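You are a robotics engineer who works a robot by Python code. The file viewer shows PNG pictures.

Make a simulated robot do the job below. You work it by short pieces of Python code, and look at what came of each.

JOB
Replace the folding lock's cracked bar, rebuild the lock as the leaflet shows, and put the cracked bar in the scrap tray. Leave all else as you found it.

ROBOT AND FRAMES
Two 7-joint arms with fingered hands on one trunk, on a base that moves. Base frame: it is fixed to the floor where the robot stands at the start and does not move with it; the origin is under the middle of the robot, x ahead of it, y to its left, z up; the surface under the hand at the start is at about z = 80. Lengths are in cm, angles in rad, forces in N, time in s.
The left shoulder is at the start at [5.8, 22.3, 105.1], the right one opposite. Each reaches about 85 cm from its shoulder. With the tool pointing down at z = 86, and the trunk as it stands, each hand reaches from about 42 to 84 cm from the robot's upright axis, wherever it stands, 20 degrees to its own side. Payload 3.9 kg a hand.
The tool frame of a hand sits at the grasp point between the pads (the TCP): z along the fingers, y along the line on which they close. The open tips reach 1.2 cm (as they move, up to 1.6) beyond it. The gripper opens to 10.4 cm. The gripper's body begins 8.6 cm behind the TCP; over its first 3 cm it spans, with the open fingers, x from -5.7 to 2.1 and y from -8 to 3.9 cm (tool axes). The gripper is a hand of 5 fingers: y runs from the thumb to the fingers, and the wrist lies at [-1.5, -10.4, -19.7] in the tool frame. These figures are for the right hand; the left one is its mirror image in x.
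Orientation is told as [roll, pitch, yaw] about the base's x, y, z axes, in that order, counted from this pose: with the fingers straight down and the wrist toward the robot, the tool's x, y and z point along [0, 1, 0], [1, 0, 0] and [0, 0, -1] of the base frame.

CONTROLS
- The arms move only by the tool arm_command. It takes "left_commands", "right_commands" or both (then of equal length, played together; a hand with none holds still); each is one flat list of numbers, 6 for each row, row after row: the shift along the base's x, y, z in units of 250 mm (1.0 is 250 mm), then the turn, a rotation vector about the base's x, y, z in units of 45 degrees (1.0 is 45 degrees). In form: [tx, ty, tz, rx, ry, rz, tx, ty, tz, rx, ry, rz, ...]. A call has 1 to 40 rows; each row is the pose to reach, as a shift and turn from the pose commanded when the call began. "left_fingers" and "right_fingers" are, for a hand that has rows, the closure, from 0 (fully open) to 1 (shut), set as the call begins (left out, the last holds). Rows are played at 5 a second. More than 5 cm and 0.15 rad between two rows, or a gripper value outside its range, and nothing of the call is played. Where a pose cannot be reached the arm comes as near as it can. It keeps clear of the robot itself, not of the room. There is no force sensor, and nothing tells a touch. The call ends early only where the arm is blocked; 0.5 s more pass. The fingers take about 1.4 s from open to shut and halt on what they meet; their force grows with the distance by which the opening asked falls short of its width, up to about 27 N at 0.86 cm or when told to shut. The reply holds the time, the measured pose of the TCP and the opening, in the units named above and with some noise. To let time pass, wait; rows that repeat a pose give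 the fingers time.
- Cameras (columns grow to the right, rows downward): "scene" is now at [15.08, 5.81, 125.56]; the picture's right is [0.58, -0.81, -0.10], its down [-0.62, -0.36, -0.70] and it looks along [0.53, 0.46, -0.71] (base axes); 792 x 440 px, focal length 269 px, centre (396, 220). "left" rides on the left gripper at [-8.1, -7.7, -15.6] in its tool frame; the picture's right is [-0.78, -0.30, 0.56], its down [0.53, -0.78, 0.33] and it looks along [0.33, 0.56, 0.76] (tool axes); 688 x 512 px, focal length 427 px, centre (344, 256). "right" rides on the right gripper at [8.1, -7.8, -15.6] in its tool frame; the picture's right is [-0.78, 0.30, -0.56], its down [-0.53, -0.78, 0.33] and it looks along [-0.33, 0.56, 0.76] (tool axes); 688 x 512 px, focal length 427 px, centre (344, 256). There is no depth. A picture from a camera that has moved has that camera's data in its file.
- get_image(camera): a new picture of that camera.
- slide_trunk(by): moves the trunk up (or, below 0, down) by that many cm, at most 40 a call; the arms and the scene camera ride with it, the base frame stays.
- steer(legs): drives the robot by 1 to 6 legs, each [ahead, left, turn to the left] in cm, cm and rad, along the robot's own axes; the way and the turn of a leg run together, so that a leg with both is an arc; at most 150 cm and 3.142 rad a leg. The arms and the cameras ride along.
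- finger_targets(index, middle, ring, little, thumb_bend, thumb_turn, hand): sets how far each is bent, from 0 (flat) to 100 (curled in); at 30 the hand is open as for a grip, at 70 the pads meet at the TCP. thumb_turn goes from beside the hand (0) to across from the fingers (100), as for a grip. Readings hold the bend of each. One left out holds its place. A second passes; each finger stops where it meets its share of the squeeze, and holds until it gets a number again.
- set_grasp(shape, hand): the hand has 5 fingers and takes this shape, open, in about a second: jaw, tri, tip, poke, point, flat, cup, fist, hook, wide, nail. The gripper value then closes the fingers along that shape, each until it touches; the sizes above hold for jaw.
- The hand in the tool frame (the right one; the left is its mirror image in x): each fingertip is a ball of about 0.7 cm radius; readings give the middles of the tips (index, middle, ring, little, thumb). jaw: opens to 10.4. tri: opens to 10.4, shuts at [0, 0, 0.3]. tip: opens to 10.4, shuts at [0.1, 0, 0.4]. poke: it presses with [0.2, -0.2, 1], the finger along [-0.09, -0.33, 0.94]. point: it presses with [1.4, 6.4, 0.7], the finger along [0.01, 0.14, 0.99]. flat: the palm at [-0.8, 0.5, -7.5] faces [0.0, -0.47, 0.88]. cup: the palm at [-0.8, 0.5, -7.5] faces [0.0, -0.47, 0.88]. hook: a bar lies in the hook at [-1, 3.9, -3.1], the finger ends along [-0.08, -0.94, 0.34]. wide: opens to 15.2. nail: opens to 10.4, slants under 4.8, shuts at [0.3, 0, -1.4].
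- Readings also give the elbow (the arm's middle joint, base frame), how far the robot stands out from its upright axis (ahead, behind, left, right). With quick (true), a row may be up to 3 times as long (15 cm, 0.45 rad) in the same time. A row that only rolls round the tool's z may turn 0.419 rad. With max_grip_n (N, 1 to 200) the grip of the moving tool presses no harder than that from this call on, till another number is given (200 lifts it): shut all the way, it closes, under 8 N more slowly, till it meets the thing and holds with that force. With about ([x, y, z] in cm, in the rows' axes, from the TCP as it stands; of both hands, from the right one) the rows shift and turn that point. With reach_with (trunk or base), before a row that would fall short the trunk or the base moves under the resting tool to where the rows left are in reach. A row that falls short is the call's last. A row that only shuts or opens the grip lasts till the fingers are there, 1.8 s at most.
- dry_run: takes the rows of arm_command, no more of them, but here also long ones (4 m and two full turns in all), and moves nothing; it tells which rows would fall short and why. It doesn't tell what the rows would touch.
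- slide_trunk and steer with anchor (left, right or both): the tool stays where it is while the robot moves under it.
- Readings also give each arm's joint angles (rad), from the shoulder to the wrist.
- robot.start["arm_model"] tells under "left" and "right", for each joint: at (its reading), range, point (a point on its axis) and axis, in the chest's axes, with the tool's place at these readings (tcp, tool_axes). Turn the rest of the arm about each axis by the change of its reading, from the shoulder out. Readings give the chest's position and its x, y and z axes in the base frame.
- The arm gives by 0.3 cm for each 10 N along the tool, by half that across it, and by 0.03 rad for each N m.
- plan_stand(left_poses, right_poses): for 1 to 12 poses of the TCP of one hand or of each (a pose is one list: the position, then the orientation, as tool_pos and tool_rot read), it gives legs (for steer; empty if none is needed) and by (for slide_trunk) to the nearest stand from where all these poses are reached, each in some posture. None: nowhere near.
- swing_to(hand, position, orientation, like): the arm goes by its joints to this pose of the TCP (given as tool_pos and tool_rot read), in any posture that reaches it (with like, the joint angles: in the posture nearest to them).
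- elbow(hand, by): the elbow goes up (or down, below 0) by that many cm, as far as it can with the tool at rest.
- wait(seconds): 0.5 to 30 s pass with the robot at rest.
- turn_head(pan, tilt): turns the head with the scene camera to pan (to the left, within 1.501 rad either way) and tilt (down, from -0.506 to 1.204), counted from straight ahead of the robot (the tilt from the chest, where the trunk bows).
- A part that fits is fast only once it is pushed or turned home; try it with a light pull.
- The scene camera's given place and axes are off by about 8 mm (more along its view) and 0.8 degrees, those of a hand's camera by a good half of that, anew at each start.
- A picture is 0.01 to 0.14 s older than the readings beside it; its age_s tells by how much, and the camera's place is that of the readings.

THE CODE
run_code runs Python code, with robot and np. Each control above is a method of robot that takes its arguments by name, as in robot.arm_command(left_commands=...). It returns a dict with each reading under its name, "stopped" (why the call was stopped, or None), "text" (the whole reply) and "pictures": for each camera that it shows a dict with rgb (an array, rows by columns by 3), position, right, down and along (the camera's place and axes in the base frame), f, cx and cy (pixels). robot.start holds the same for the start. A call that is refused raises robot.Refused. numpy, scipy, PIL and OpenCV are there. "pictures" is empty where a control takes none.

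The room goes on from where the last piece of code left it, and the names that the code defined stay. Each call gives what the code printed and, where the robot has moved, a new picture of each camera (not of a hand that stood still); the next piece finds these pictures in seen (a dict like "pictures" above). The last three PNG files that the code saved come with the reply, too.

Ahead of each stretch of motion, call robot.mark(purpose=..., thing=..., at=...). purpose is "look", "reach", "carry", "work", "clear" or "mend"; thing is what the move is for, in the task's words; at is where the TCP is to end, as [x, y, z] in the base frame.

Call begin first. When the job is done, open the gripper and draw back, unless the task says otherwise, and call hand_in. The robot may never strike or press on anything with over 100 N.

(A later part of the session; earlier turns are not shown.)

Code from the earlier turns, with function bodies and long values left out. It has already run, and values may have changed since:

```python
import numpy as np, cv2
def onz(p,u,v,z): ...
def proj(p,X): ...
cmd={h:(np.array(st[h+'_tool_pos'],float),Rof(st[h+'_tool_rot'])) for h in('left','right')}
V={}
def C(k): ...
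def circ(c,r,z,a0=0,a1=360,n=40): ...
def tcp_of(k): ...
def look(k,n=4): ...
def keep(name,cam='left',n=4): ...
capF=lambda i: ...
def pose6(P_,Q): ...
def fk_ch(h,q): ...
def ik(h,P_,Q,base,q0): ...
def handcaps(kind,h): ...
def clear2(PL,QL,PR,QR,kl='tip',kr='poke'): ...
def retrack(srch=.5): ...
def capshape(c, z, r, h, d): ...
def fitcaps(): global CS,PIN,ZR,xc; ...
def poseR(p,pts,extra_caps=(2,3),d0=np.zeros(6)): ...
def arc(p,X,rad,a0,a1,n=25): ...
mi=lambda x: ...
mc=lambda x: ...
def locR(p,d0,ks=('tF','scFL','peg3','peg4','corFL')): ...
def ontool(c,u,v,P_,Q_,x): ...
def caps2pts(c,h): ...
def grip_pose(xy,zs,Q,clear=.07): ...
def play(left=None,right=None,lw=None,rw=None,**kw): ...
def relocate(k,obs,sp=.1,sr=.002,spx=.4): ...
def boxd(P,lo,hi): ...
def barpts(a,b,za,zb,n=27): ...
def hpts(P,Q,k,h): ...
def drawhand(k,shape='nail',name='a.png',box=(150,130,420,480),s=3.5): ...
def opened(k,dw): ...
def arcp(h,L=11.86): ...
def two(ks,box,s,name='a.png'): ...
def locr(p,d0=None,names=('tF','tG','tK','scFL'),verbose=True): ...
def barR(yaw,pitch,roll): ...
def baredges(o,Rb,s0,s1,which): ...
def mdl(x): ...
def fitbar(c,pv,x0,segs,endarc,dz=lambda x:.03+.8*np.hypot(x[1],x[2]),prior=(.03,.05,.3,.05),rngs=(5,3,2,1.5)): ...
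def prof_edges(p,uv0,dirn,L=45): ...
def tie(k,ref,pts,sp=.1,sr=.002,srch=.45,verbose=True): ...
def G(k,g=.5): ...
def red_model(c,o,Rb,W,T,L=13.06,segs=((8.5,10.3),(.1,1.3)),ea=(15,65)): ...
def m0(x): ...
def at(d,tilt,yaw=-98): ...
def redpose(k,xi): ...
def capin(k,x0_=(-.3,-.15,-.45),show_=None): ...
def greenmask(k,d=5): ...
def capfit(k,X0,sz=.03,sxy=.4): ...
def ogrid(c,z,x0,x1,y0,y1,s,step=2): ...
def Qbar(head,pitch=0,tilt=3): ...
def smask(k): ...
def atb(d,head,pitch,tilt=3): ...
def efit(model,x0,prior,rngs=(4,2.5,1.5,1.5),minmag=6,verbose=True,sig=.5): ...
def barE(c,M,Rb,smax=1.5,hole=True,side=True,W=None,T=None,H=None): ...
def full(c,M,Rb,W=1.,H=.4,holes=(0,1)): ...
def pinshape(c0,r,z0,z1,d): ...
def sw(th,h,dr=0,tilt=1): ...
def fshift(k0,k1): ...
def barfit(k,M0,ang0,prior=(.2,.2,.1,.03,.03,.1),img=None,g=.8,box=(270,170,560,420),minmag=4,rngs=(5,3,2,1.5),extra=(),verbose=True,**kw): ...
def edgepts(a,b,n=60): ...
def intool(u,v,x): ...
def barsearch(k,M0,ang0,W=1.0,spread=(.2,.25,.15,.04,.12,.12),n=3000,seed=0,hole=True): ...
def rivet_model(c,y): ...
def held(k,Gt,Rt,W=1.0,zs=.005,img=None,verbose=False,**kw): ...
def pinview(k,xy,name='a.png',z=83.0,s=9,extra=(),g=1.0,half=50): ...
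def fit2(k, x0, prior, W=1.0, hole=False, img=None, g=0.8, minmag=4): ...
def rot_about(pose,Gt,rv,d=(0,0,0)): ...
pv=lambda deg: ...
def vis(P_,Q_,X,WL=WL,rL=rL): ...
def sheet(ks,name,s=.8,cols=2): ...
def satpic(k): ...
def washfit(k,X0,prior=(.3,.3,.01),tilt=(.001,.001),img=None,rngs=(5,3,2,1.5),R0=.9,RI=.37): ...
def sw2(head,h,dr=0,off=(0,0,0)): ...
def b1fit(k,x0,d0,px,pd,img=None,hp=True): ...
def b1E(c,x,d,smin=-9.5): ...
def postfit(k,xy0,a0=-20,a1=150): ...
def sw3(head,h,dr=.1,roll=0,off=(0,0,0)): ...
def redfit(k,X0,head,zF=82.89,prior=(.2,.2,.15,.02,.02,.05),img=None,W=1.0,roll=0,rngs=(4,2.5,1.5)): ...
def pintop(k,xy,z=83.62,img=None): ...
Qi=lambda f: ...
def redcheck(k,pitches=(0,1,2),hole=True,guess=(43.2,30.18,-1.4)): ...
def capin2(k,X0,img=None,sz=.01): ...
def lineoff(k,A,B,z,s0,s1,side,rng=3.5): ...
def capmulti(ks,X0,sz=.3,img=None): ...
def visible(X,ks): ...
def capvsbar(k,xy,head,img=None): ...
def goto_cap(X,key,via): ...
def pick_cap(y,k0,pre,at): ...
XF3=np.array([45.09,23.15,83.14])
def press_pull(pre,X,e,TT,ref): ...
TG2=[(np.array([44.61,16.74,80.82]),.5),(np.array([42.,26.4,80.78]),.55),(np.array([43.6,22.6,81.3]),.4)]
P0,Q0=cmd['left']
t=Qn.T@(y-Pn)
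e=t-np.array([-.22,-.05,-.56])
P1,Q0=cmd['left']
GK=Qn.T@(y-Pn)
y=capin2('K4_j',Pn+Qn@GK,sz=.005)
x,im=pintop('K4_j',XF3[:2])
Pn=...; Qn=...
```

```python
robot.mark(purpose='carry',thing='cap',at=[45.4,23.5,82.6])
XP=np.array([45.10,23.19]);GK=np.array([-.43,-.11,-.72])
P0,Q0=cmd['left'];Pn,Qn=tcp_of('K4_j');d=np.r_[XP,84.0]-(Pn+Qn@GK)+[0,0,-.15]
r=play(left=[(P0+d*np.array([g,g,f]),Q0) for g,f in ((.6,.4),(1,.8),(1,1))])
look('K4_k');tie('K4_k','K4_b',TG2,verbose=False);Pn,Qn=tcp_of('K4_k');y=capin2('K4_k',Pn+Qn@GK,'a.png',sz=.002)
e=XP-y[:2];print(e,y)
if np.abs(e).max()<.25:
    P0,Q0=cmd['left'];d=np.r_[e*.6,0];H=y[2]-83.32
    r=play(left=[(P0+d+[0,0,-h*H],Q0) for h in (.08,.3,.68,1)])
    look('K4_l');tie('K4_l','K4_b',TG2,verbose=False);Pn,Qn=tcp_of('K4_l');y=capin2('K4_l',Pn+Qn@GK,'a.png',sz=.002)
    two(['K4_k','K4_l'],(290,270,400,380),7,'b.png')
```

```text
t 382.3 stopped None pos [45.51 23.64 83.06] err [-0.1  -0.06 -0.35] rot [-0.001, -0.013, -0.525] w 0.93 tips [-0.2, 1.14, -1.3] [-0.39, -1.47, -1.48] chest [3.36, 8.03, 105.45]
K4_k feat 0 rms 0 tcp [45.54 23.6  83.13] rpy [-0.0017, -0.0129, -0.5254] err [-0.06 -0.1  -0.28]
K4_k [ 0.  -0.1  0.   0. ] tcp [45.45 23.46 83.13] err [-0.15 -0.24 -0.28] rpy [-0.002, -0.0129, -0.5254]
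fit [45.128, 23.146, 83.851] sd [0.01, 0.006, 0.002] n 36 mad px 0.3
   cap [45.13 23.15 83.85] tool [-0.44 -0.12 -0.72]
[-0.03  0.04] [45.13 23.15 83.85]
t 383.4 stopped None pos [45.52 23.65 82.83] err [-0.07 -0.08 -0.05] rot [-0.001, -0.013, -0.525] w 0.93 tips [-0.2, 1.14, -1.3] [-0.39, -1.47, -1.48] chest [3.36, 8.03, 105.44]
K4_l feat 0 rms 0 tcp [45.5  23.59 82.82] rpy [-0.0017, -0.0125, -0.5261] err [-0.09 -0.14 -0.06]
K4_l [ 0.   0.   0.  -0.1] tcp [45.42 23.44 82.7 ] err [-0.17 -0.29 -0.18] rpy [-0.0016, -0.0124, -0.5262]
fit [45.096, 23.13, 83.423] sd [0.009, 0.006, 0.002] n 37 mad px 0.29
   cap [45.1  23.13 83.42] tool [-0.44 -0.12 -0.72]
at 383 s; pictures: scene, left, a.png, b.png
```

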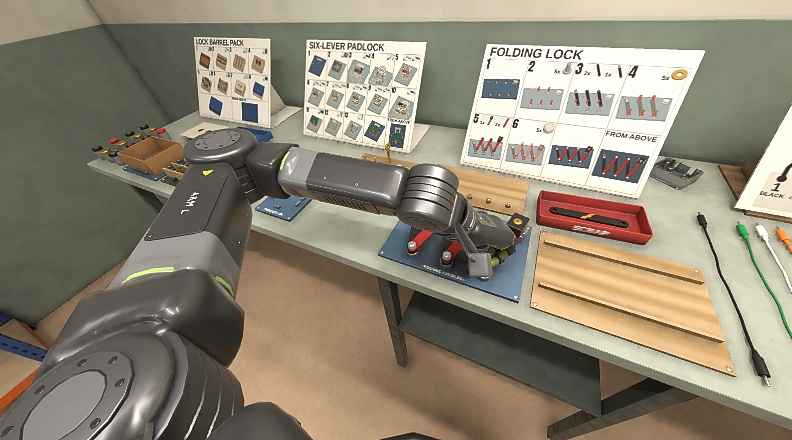

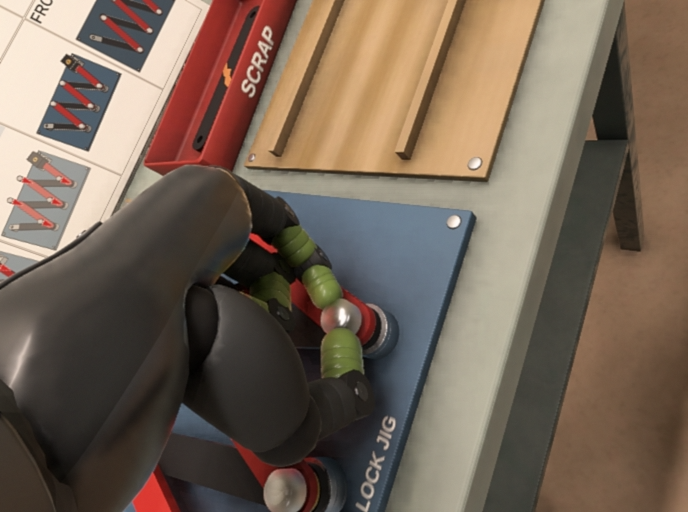

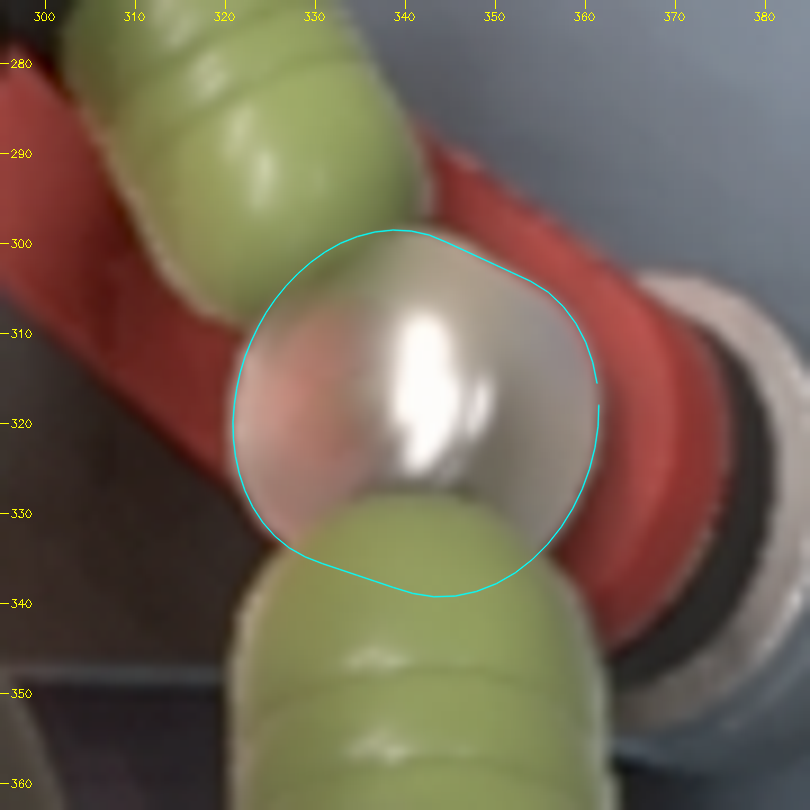

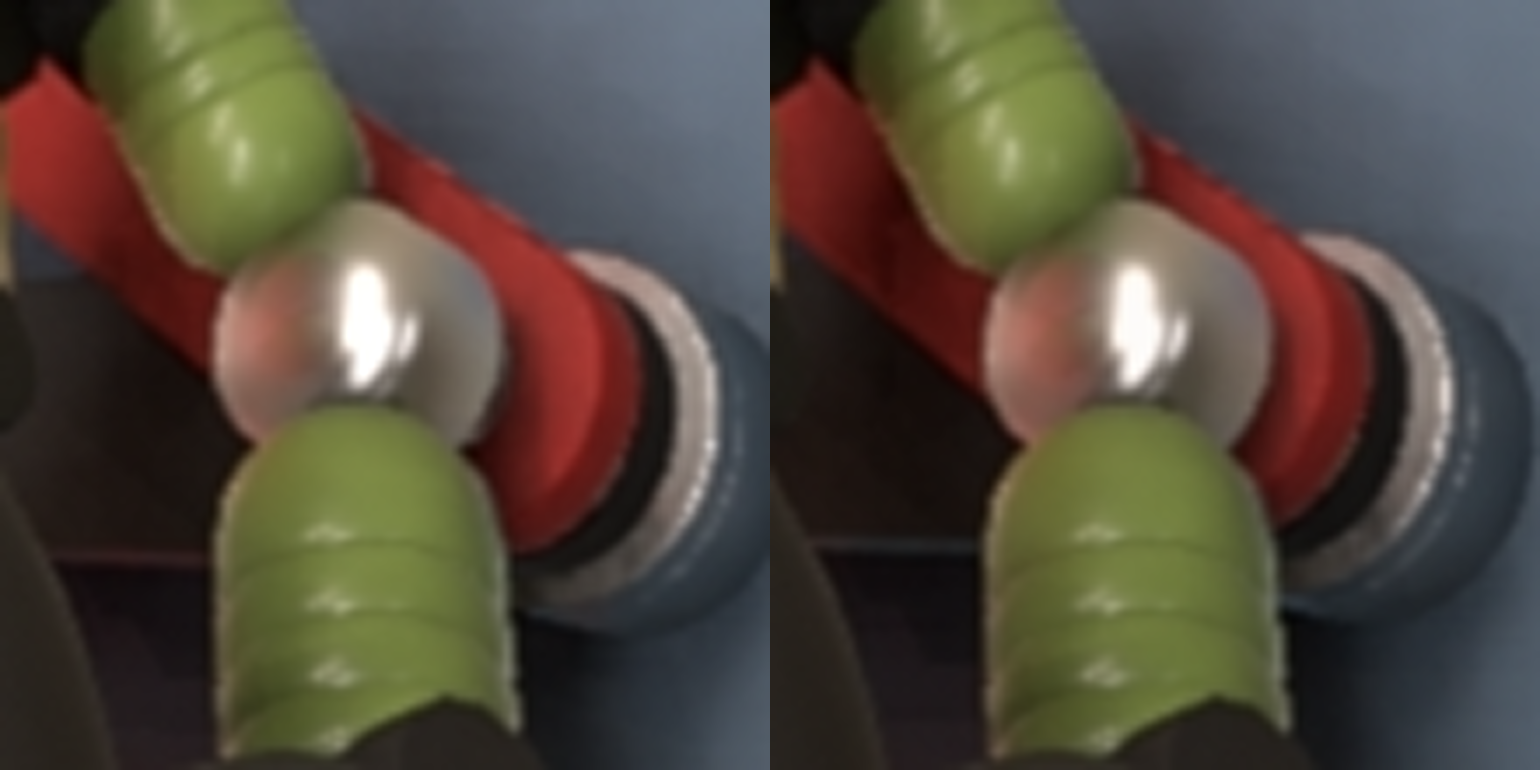

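```python
robot.mark(purpose='work',thing='cap',at=[45.3,23.3,82.5])
P0,Q0=cmd['left']
r=play(left=[(P0+[0,0,-.16],Q0)])
P0,Q0=cmd['left'];P1=P0+Q0@np.array([-.15,-.03,0])+[0,0,.16]
r=play(left=[(P0,Q0),(P0+(P1-P0)*.5,Q0),(P1,Q0),(P1,Q0)],lw=2.0)
look('K4_m');tie('K4_m','K4_b',TG2,verbose=False)
y=capin2('K4_m',XF3,sz=.3);y=capin2('K4_m',np.array([45.1,23.17,83.25]),'a.png',sz=.001)
two(['K4_b','K4_m'],(290,270,400,380),7,'b.png')
```

```text
t 384.1 stopped None pos [45.49 23.61 82.55] err [-0.1  -0.12 -0.17] rot [-0.003, -0.013, -0.525] w 0.94 tips [-0.2, 1.14, -1.3] [-0.39, -1.47, -1.48] chest [3.36, 8.02, 105.45]
t 386.3 stopped None pos [45.44 23.62 82.7 ] err [-0.05  0.01 -0.18] rot [-0.001, -0.013, -0.525] w 1.89 tips [-0.2, 1.7, -1.3] [-0.28, -1.75, -1.48] chest [3.36, 8.03, 105.44]
K4_m feat 0 rms 0 tcp [45.42 23.6  82.72] rpy [-0.001, -0.0136, -0.5251] err [-0.07 -0.01 -0.17]
K4_m [-0.   0.1 -0.1  0.3  0.1 -0.5] tcp [45.25 23.54 82.75] err [-0.24 -0.07 -0.13] rpy [-0.0007, -0.0131, -0.5248]
fit [44.871, 23.23, 83.543] sd [0.027, 0.006, 0.035] n 52 mad px 0.08
   cap [44.87 23.23 83.54] tool [-0.46 -0.16 -0.79]
fit [45.1, 23.268, 83.25] sd [0.007, 0.005, 0.001] n 52 mad px 0.32
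   cap [45.1  23.27 83.25] tool [-0.31  0.02 -0.5 ]
at 386 s; pictures: scene, left, a.png, b.png
```

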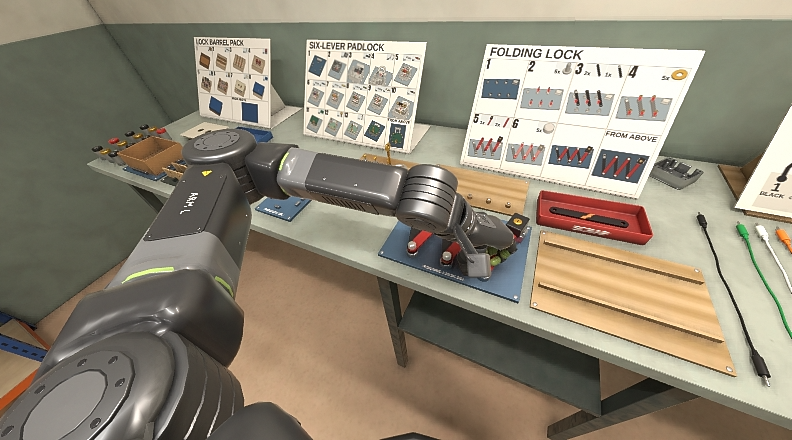

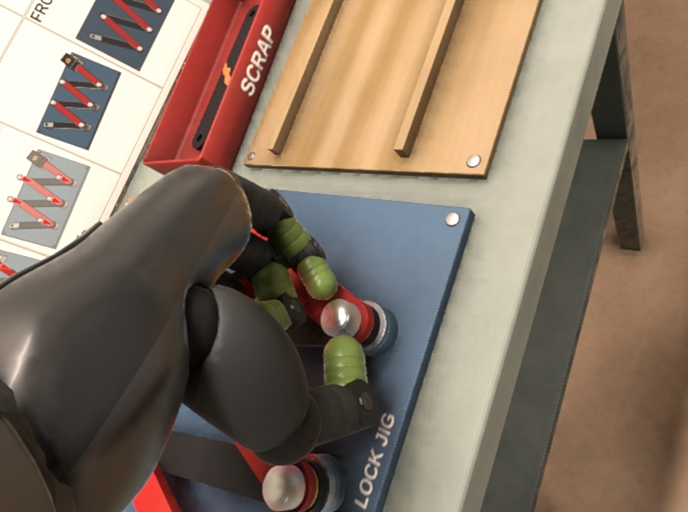

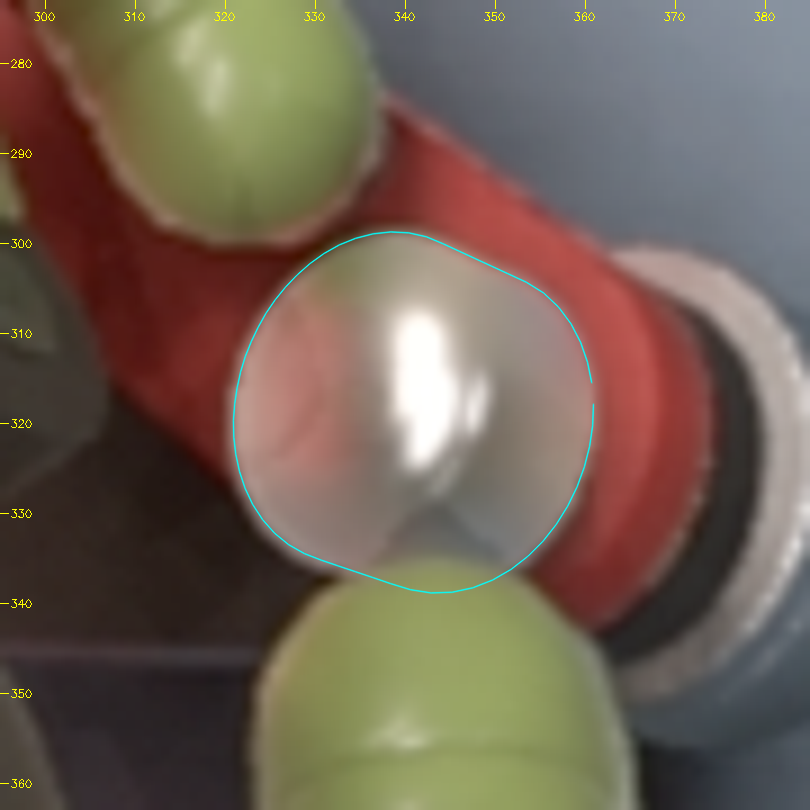

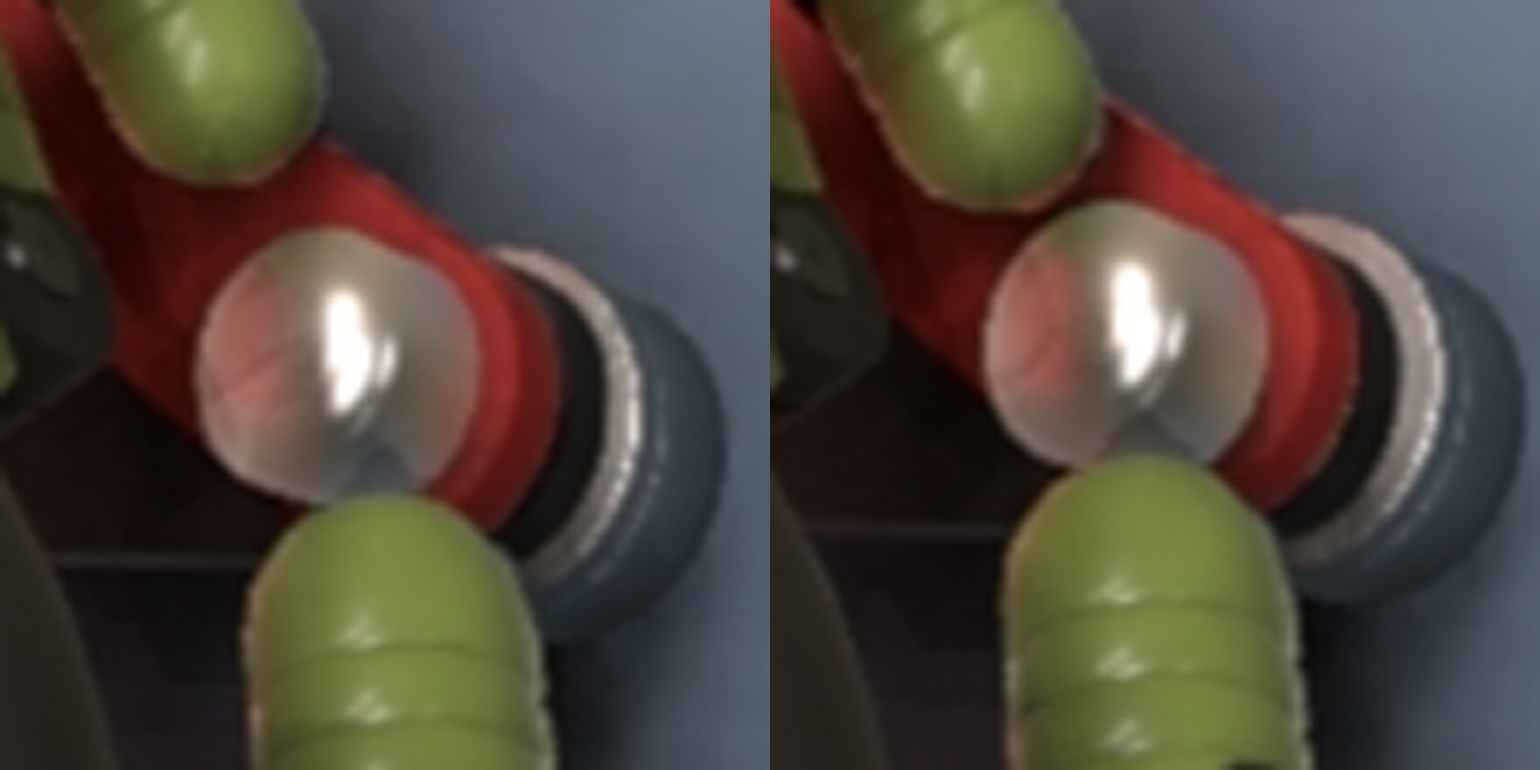

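```python
P0,Q0=cmd['left'];P1=P0+Q0@np.array([-.06,.02,0]);PG=P1.copy()
r=play(left=[(P1,Q0)]*4,lw=0,max_grip_n=8)
look('K4_n');tie('K4_n','K4_b',TG2,verbose=False);y=capin2('K4_n',np.array([45.1,23.22,83.25]),sz=.001)
Pn,Qn=tcp_of('K4_n');t=Qn.T@(y-Pn)
if abs(t[0]+.26)<.12:
    r=play(left=[(P1+[0,0,-h],Q0) for h in (.3,.65,.95,1.05,1.05,.65,.3)])
    look('K4_o');tie('K4_o','K4_b',TG2,verbose=False);y=capin2('K4_o',np.array([45.1,23.22,83.14]),sz=.3);y=capin2('K4_o',np.array([45.1,23.22,83.14]),sz=.001)
    two(['K4_n','K4_o'],(290,270,400,380),7,'b.png')
```

```text
t 387.8 stopped None pos [45.41 23.47 82.88] err [-0.07 -0.08 -0.  ] rot [-0.003, -0.013, -0.525] w 1.0 tips [-0.32, 1.18, -1.27] [-0.34, -1.35, -1.54] chest [3.36, 8.02, 105.45]
K4_n feat 0 rms 0 tcp [45.44 23.48 82.86] rpy [-0.0022, -0.0133, -0.525] err [-0.03 -0.07 -0.02]
K4_n [ 0.  0. -0. -0.] tcp [45.29 23.45 82.73] err [-0.19 -0.1  -0.15] rpy [-0.002, -0.013, -0.5255]
fit [45.066, 23.139, 83.25] sd [0.01, 0.005, 0.001] n 37 mad px 0.29
   cap [45.07 23.14 83.25] tool [-0.38 -0.03 -0.51]
at 388 s; pictures: scene, left
```

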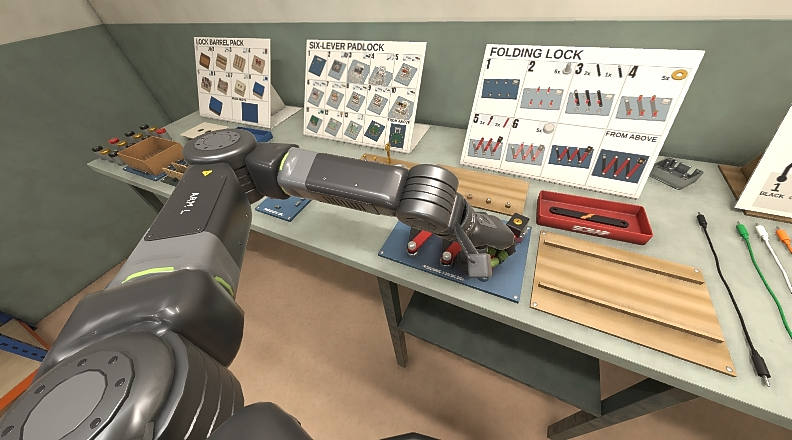

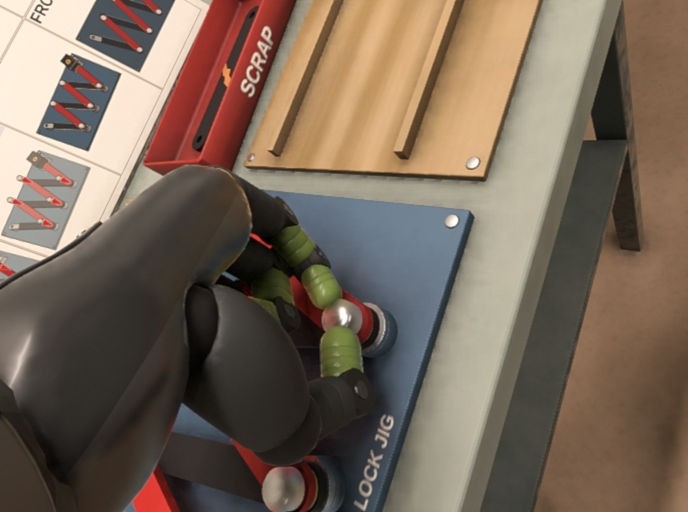

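```python
r=play(left=[(P1+[0,-.02,-h],Q0) for h in (.3,.65,.95,1.05,1.05,.65,.3)])
look('K4_o');tie('K4_o','K4_b',TG2,verbose=False);y=capin2('K4_o',np.array([45.1,23.18,83.14]),sz=.3);y=capin2('K4_o',np.array([45.1,23.18,83.14]),sz=.001)
two(['K4_n','K4_o'],(290,270,400,380),7,'b.png')
```

```text
t 389.7 stopped None pos [45.37 23.49 82.4 ] err [-0.11 -0.04 -0.18] rot [-0.002, -0.014, -0.525] w 0.5 tips [-0.38, 0.78, -1.38] [-0.15, -1.09, -1.61] chest [3.35, 8.03, 105.45]
K4_o feat 0 rms 0 tcp [45.34 23.5  82.47] rpy [-0.002, -0.0132, -0.5248] err [-0.14 -0.03 -0.12]
K4_o [ 0. -0.  0.  0.] tcp [45.28 23.38 82.46] err [-0.2  -0.15 -0.12] rpy [-0.0021, -0.0132, -0.5249]
fit [44.873, 23.061, 83.386] sd [0.04, 0.012, 0.054] n 29 mad px 0.11
   cap [44.87 23.06 83.39] tool [-0.49 -0.18 -0.92]
fit [45.051, 23.097, 83.14] sd [0.008, 0.008, 0.001] n 29 mad px 0.31
   cap [45.05 23.1  83.14] tool [-0.36 -0.05 -0.68]
at 390 s; pictures: scene, left, b.png
```

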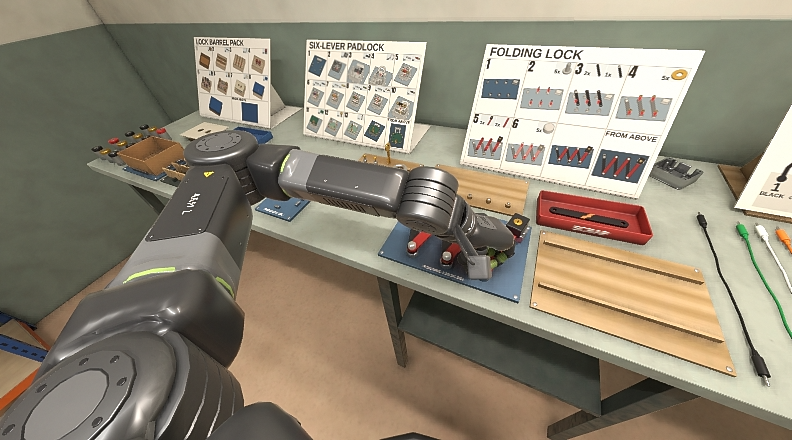

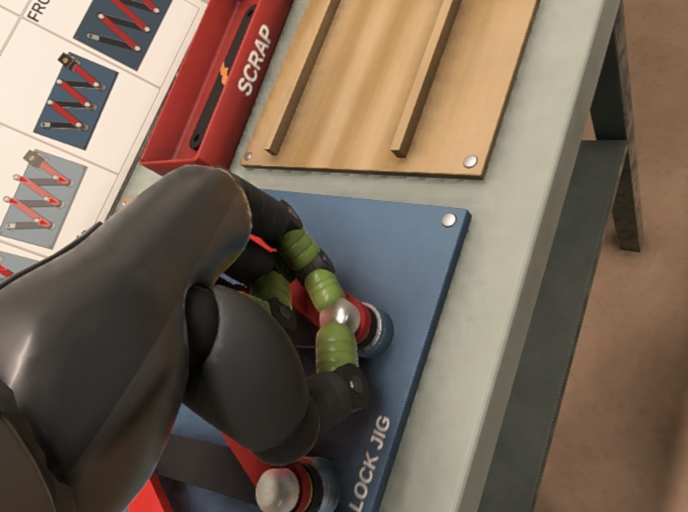

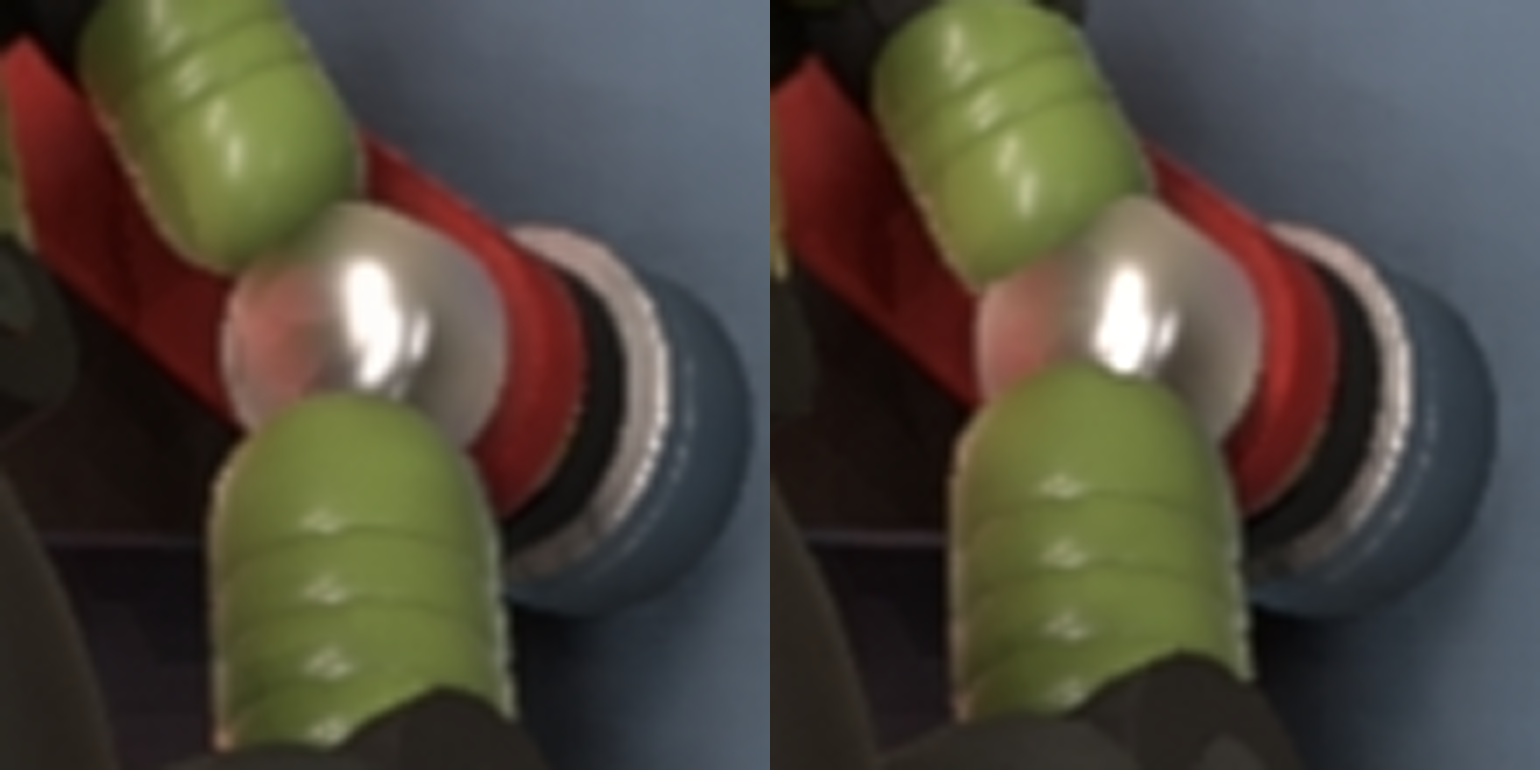

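```python
P0,Q0=cmd['left']
r=play(left=[(P0+[0,0,h],Q0) for h in (.15,.32,.45)])
look('K4_p');tie('K4_p','K4_b',TG2,verbose=False)
two(['K4_o','K4_p'],(280,260,410,390),6,'b.png')
```

```text
t 390.9 stopped None pos [45.47 23.5  82.9 ] err [-0.01 -0.03 -0.13] rot [0.0, -0.012, -0.525] w 0.48 tips [-0.38, 0.78, -1.38] [-0.19, -1.15, -1.59] chest [3.39, 8.17, 105.63]
K4_p feat 0 rms 0 tcp [45.4  23.47 82.97] rpy [-0.0014, -0.0125, -0.5253] err [-0.08 -0.06 -0.07]
K4_p [ 0.  -0.1  0.   0.1] tcp [45.22 23.38 82.92] err [-0.26 -0.15 -0.11] rpy [-0.0016, -0.0125, -0.5254]
at 391 s; pictures: scene, left, b.png
```

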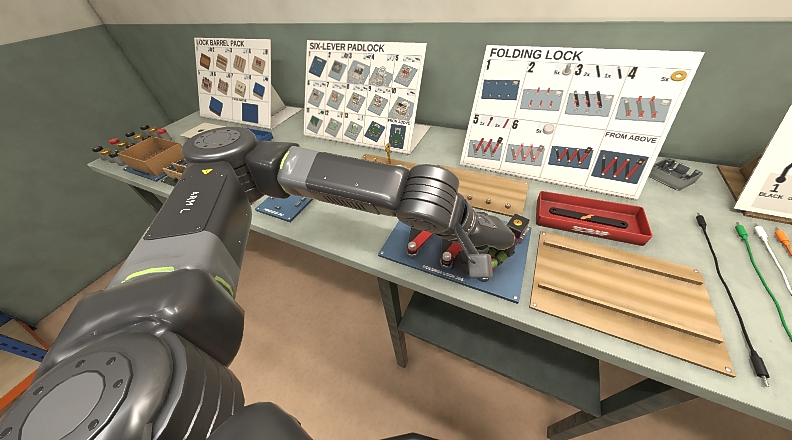

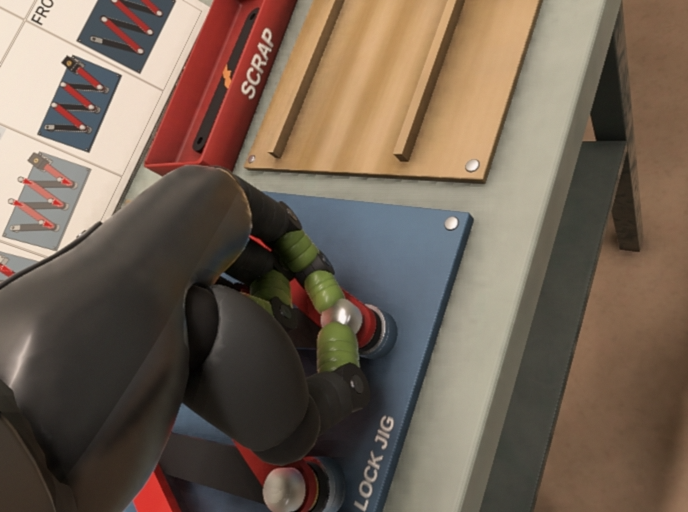

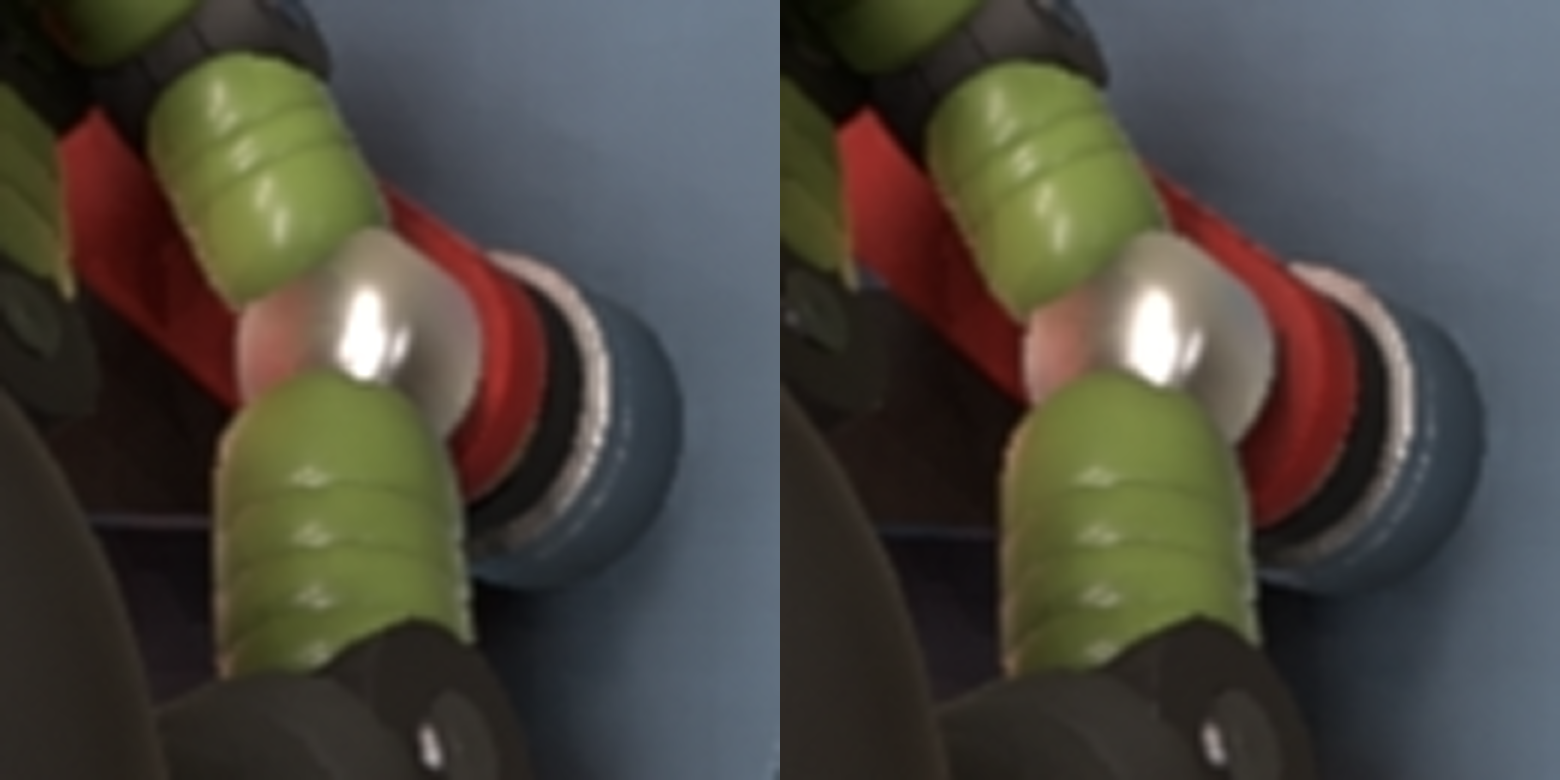

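```python
robot.mark(purpose='mend',thing='cap',at=[45.3,23.4,83.9])
P0,Q0=cmd['left']
r=play(left=[(P0+[0,0,-h],Q0) for h in (.15,.3)])
P0,Q0=cmd['left']
r=play(left=[(P0,Q0)]*3+[(P0+[0,0,h],Q0) for h in (.4,1.0,1.35)],lw=1.9)
look('K4_q');tie('K4_q','K4_b',TG2,verbose=False)
y=capin2('K4_q',XF3,sz=.3);y=capin2('K4_q',np.array([45.1,23.17,83.25]),'a.png',sz=.001)
two(['K4_a','K4_q'],(310,275,420,385),7,'b.png');capin2('K4_a',XF3,sz=.3)
```

```text
t 391.9 stopped None pos [45.38 23.46 82.64] err [-0.1  -0.07 -0.09] rot [-0.001, -0.012, -0.525] w 0.36 tips [-0.38, 0.78, -1.38] [-0.16, -1.25, -1.54] chest [3.41, 8.18, 105.63]
t 394.4 stopped None pos [45.3  23.37 83.98] err [-0.18 -0.16 -0.1 ] rot [0.0, -0.012, -0.525] w 1.89 tips [-0.37, 1.75, -1.29] [-0.12, -1.77, -1.46] chest [3.39, 8.17, 105.63]
K4_q feat 0 rms 0 tcp [45.35 23.38 84.01] rpy [-0.0011, -0.0121, -0.5244] err [-0.13 -0.16 -0.08]
K4_q [-0.1 -0.1  0.1  0.1] tcp [45.24 23.3  83.96] err [-0.24 -0.23 -0.12] rpy [-0.0015, -0.0124, -0.5237]
fit [44.818, 23.084, 83.496] sd [0.031, 0.007, 0.045] n 45 mad px 0.09
   cap [44.82 23.08 83.5 ] tool [-0.4  -0.26  0.46]
fit [44.991, 23.111, 83.25] sd [0.006, 0.004, 0.001] n 46 mad px 0.2
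   cap [44.99 23.11 83.25] tool [-0.29 -0.13  0.71]
fit [44.964, 23.131, 83.322] sd [0.03, 0.007, 0.041] n 55 mad px 0.11
   cap [44.96 23.13 83.32] tool [-0.37 -0.05  0.17]
at 394 s; pictures: scene, left, a.png, b.png
```

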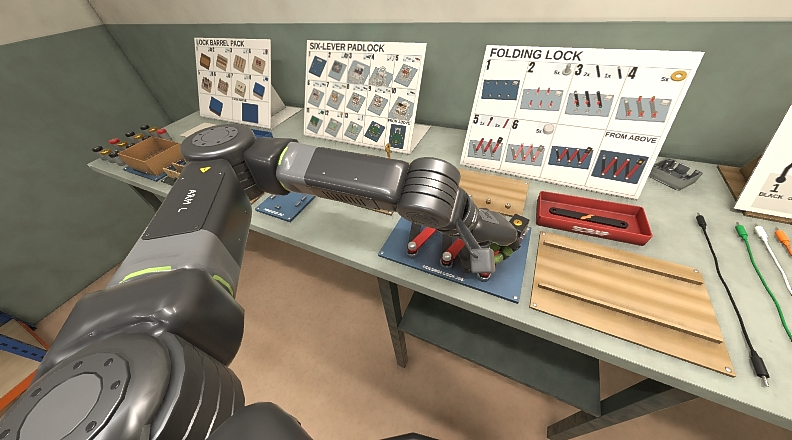

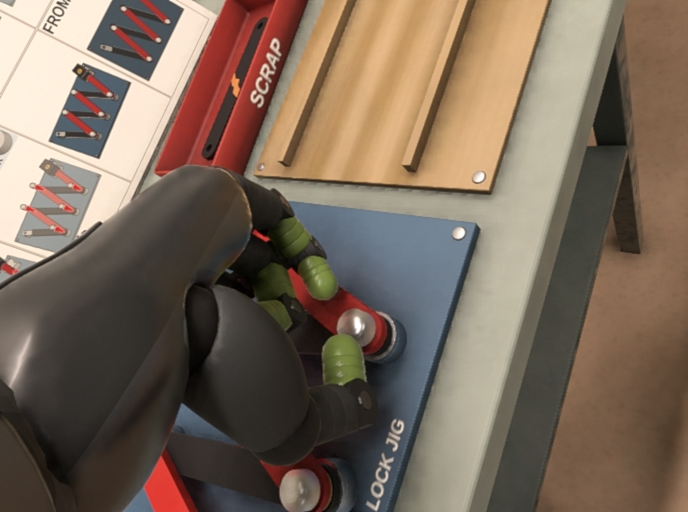

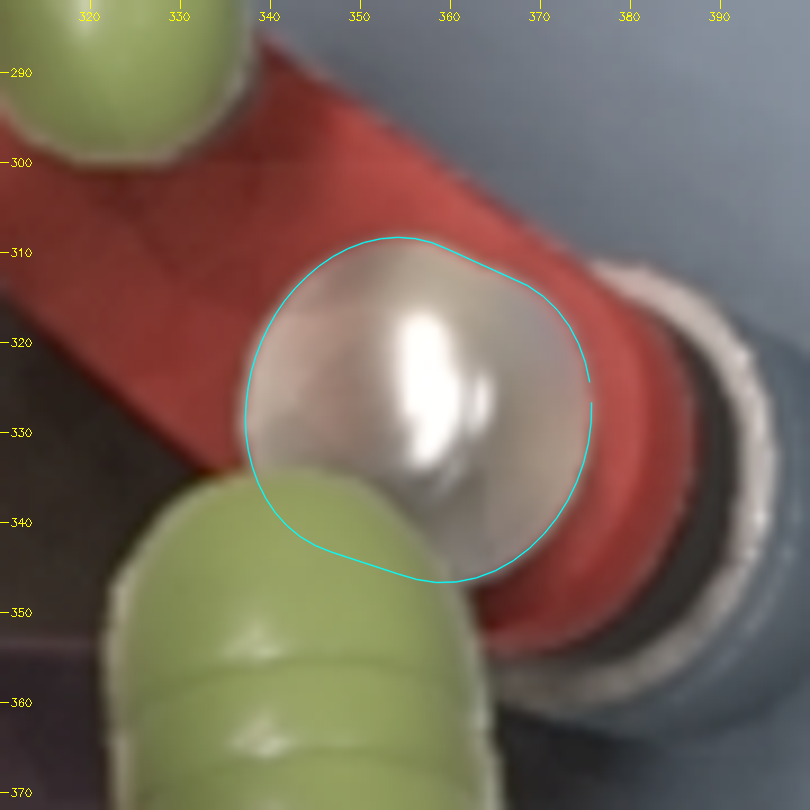

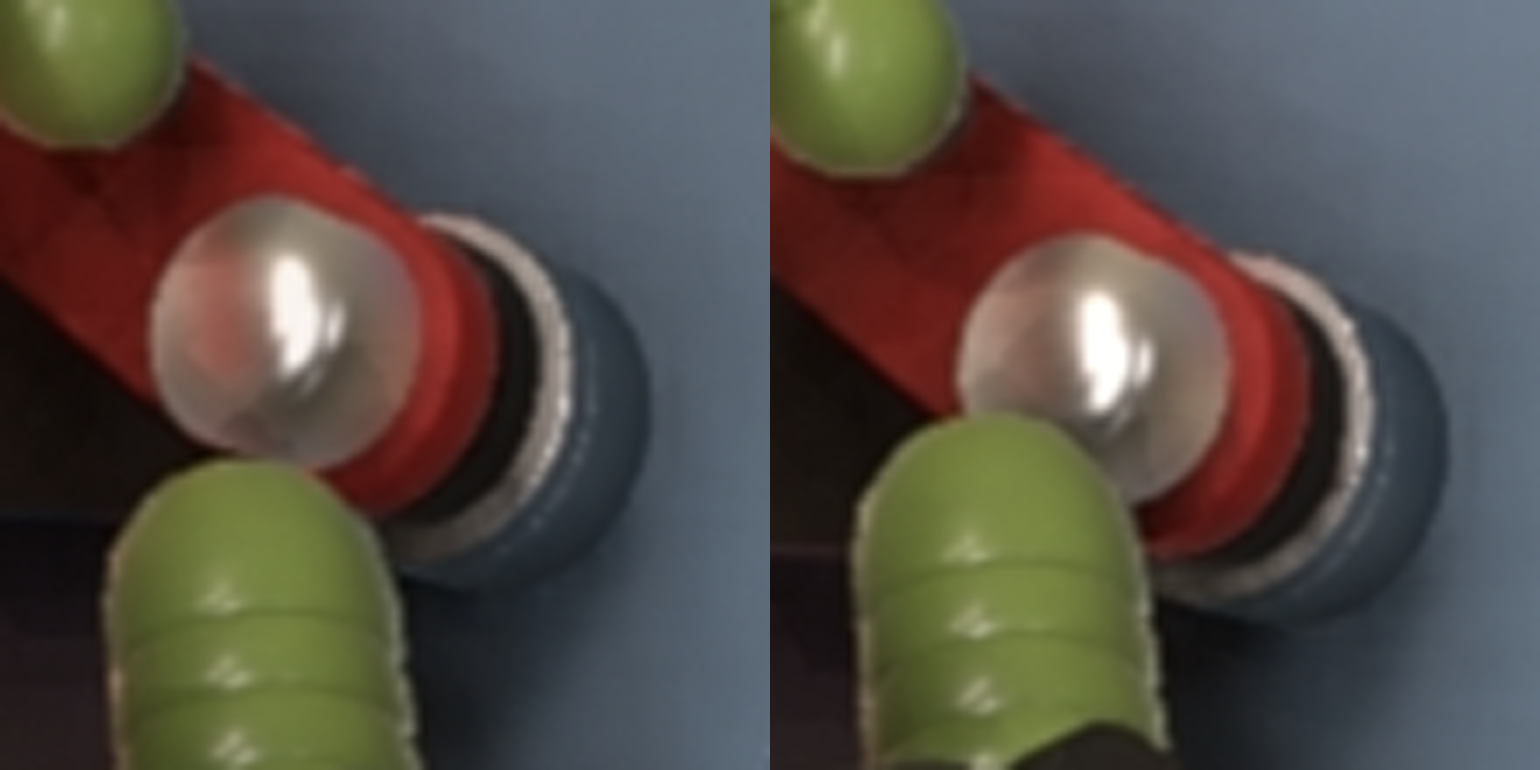

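```python
robot.mark(purpose='work',thing='cap',at=[45.25,23.3,83.3])
P0,Q0=cmd['left'];PTOP=P0.copy();P1=P0+Q0@np.array([0,-.05,0])
r=play(left=[(P1,Q0)]*3,lw=0,max_grip_n=20)
keep('K4_r')
r=play(left=[(P1+[0,0,-h],Q0) for h in (.4,.75,1.1,1.4,1.45)])
look('K4_s');tie('K4_s','K4_b',TG2,verbose=False)
two(['K4_r','K4_s'],(290,270,400,380),7,'b.png')
```

```text
t 396.4 stopped None pos [45.34 23.48 83.96] err [-0.09 -0.08 -0.12] rot [0.0, -0.012, -0.525] w 0.01 tips [-0.51, 0.35, -1.46] [-0.21, -0.66, -1.48] chest [3.39, 8.17, 105.63]
t 397.6 stopped None pos [45.44 23.51 83.35] err [ 0.01 -0.05  0.72] rot [-0.002, -0.025, -0.524] w 0.01 tips [-0.46, 0.27, -1.55] [-0.19, -0.81, -1.61] chest [3.27, 8.12, 105.63]
K4_s feat 0 rms 0 tcp [45.42 23.47 83.38] rpy [-0.0019, -0.0238, -0.5239] err [-0.02 -0.08  0.75]
K4_s [ 0.1 -0.  -0.   0. ] tcp [45.3  23.36 83.36] err [-0.13 -0.19  0.72] rpy [-0.002, -0.0237, -0.5243]
at 398 s; pictures: scene, left, b.png
```

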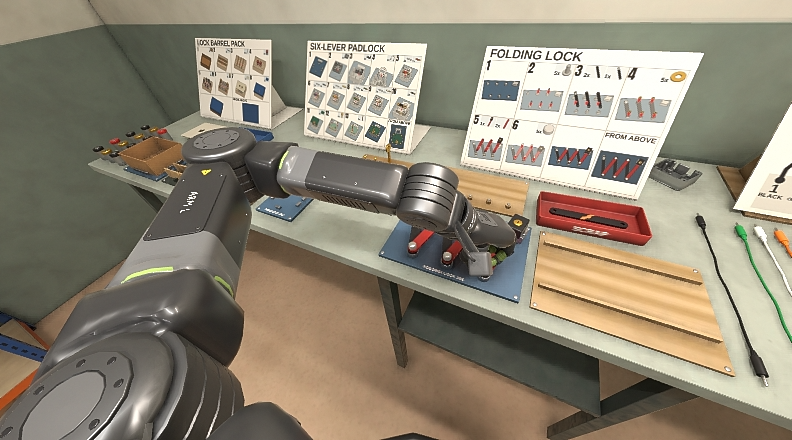

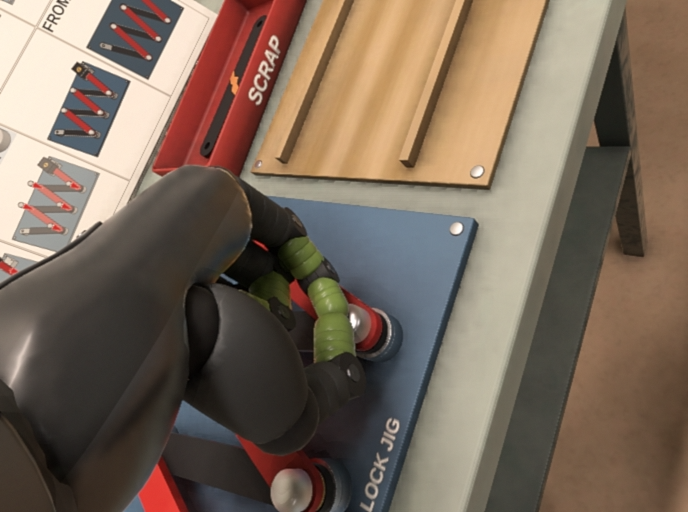

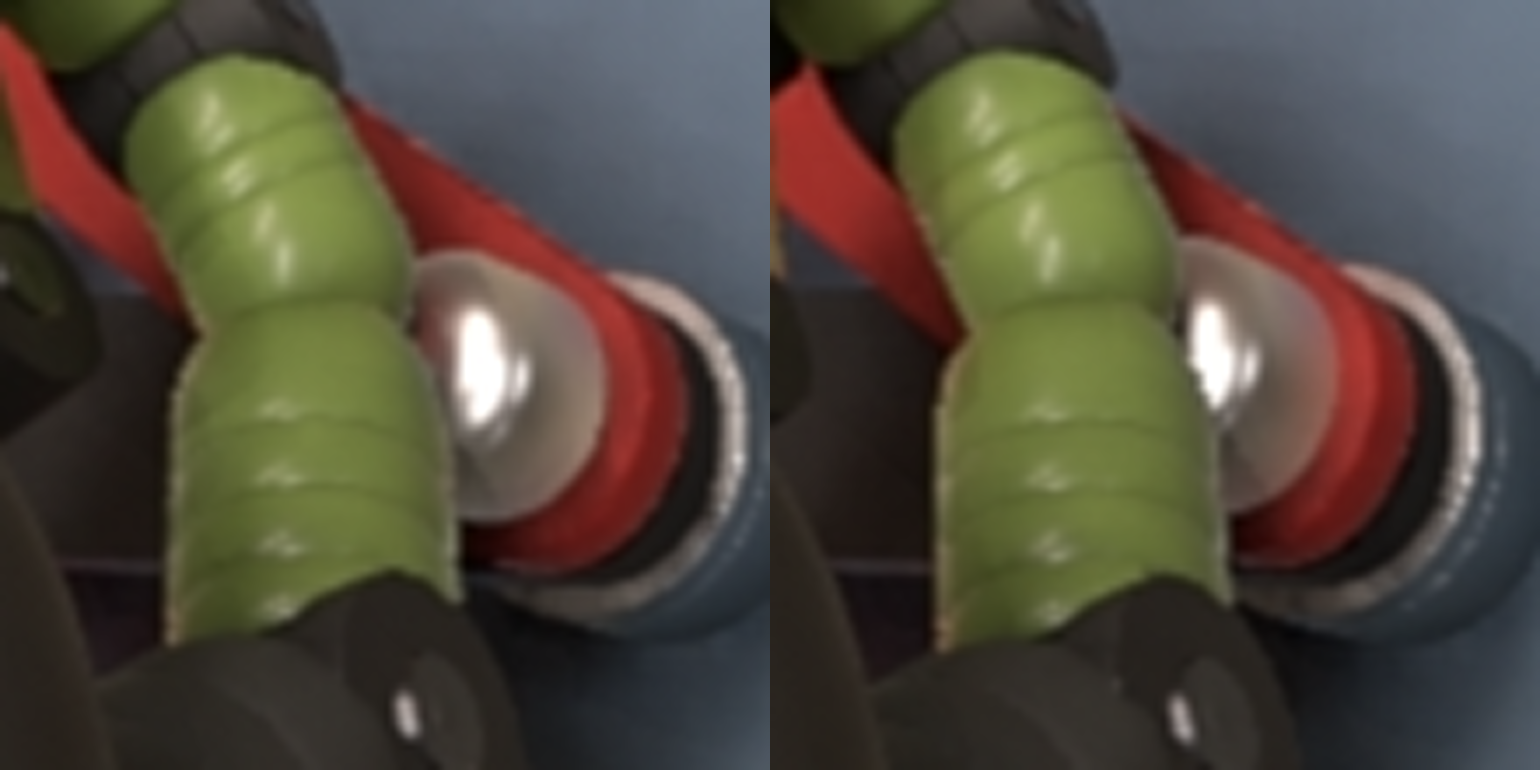

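```python
P0,Q0=cmd['left']
r=play(left=[(P0+[0,0,h],Q0) for h in (.5,.95,1.1)])
P0,Q0=cmd['left'];P1=np.array([P0[0]-.03,P0[1]-.06,82.70])
r=play(left=[(P0,Q0)]*2+[(P0+(P1-P0)*f,Q0) for f in (.4,.8,1,1)],lw=2.3,max_grip_n=7)
look('K4_t');tie('K4_t','K4_b',TG2,verbose=False)
y=capin2('K4_t',XF3,sz=.3);y=capin2('K4_t',np.array([45.05,23.15,83.14]),'a.png',sz=.001)
capin2('K4_b',XF3,sz=.3)
two(['K4_b','K4_t'],(290,270,400,380),7,'b.png')
```

```text
t 398.6 stopped None pos [45.34 23.4  83.52] err [-0.09 -0.16 -0.21] rot [-0.001, -0.013, -0.524] w 0.01 tips [-0.49, 0.35, -1.35] [-0.19, -0.76, -1.51] chest [3.42, 8.02, 105.6]
t 400.6 stopped None pos [45.3  23.45 82.61] err [-0.1  -0.05 -0.09] rot [-0.001, -0.013, -0.524] w 2.34 tips [-0.31, 1.84, -1.34] [-0.24, -1.85, -1.46] chest [3.42, 8.02, 105.61]
K4_t feat 0 rms 0 tcp [45.29 23.45 82.55] rpy [-0.0025, -0.0131, -0.5245] err [-0.12 -0.04 -0.15]
K4_t [ 0.1  0.1 -0.   0.2 -0.  -0.5] tcp [45.15 23.26 82.57] err [-0.26 -0.24 -0.13] rpy [-0.0021, -0.0124, -0.5251]
fit [44.844, 23.085, 83.405] sd [0.029, 0.007, 0.038] n 53 mad px 0.12
   cap [44.84 23.09 83.4 ] tool [-0.3  -0.16 -0.83]
fit [45.047, 23.12, 83.14] sd [0.006, 0.005, 0.001] n 53 mad px 0.26
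   cap [45.05 23.12 83.14] tool [-0.17 -0.01 -0.57]
fit [44.912, 23.144, 83.392] sd [0.029, 0.008, 0.038] n 53 mad px 0.14
   cap [44.91 23.14 83.39] tool [-0.3  -0.27 -0.84]
at 401 s; pictures: scene, left, a.png, b.png
```

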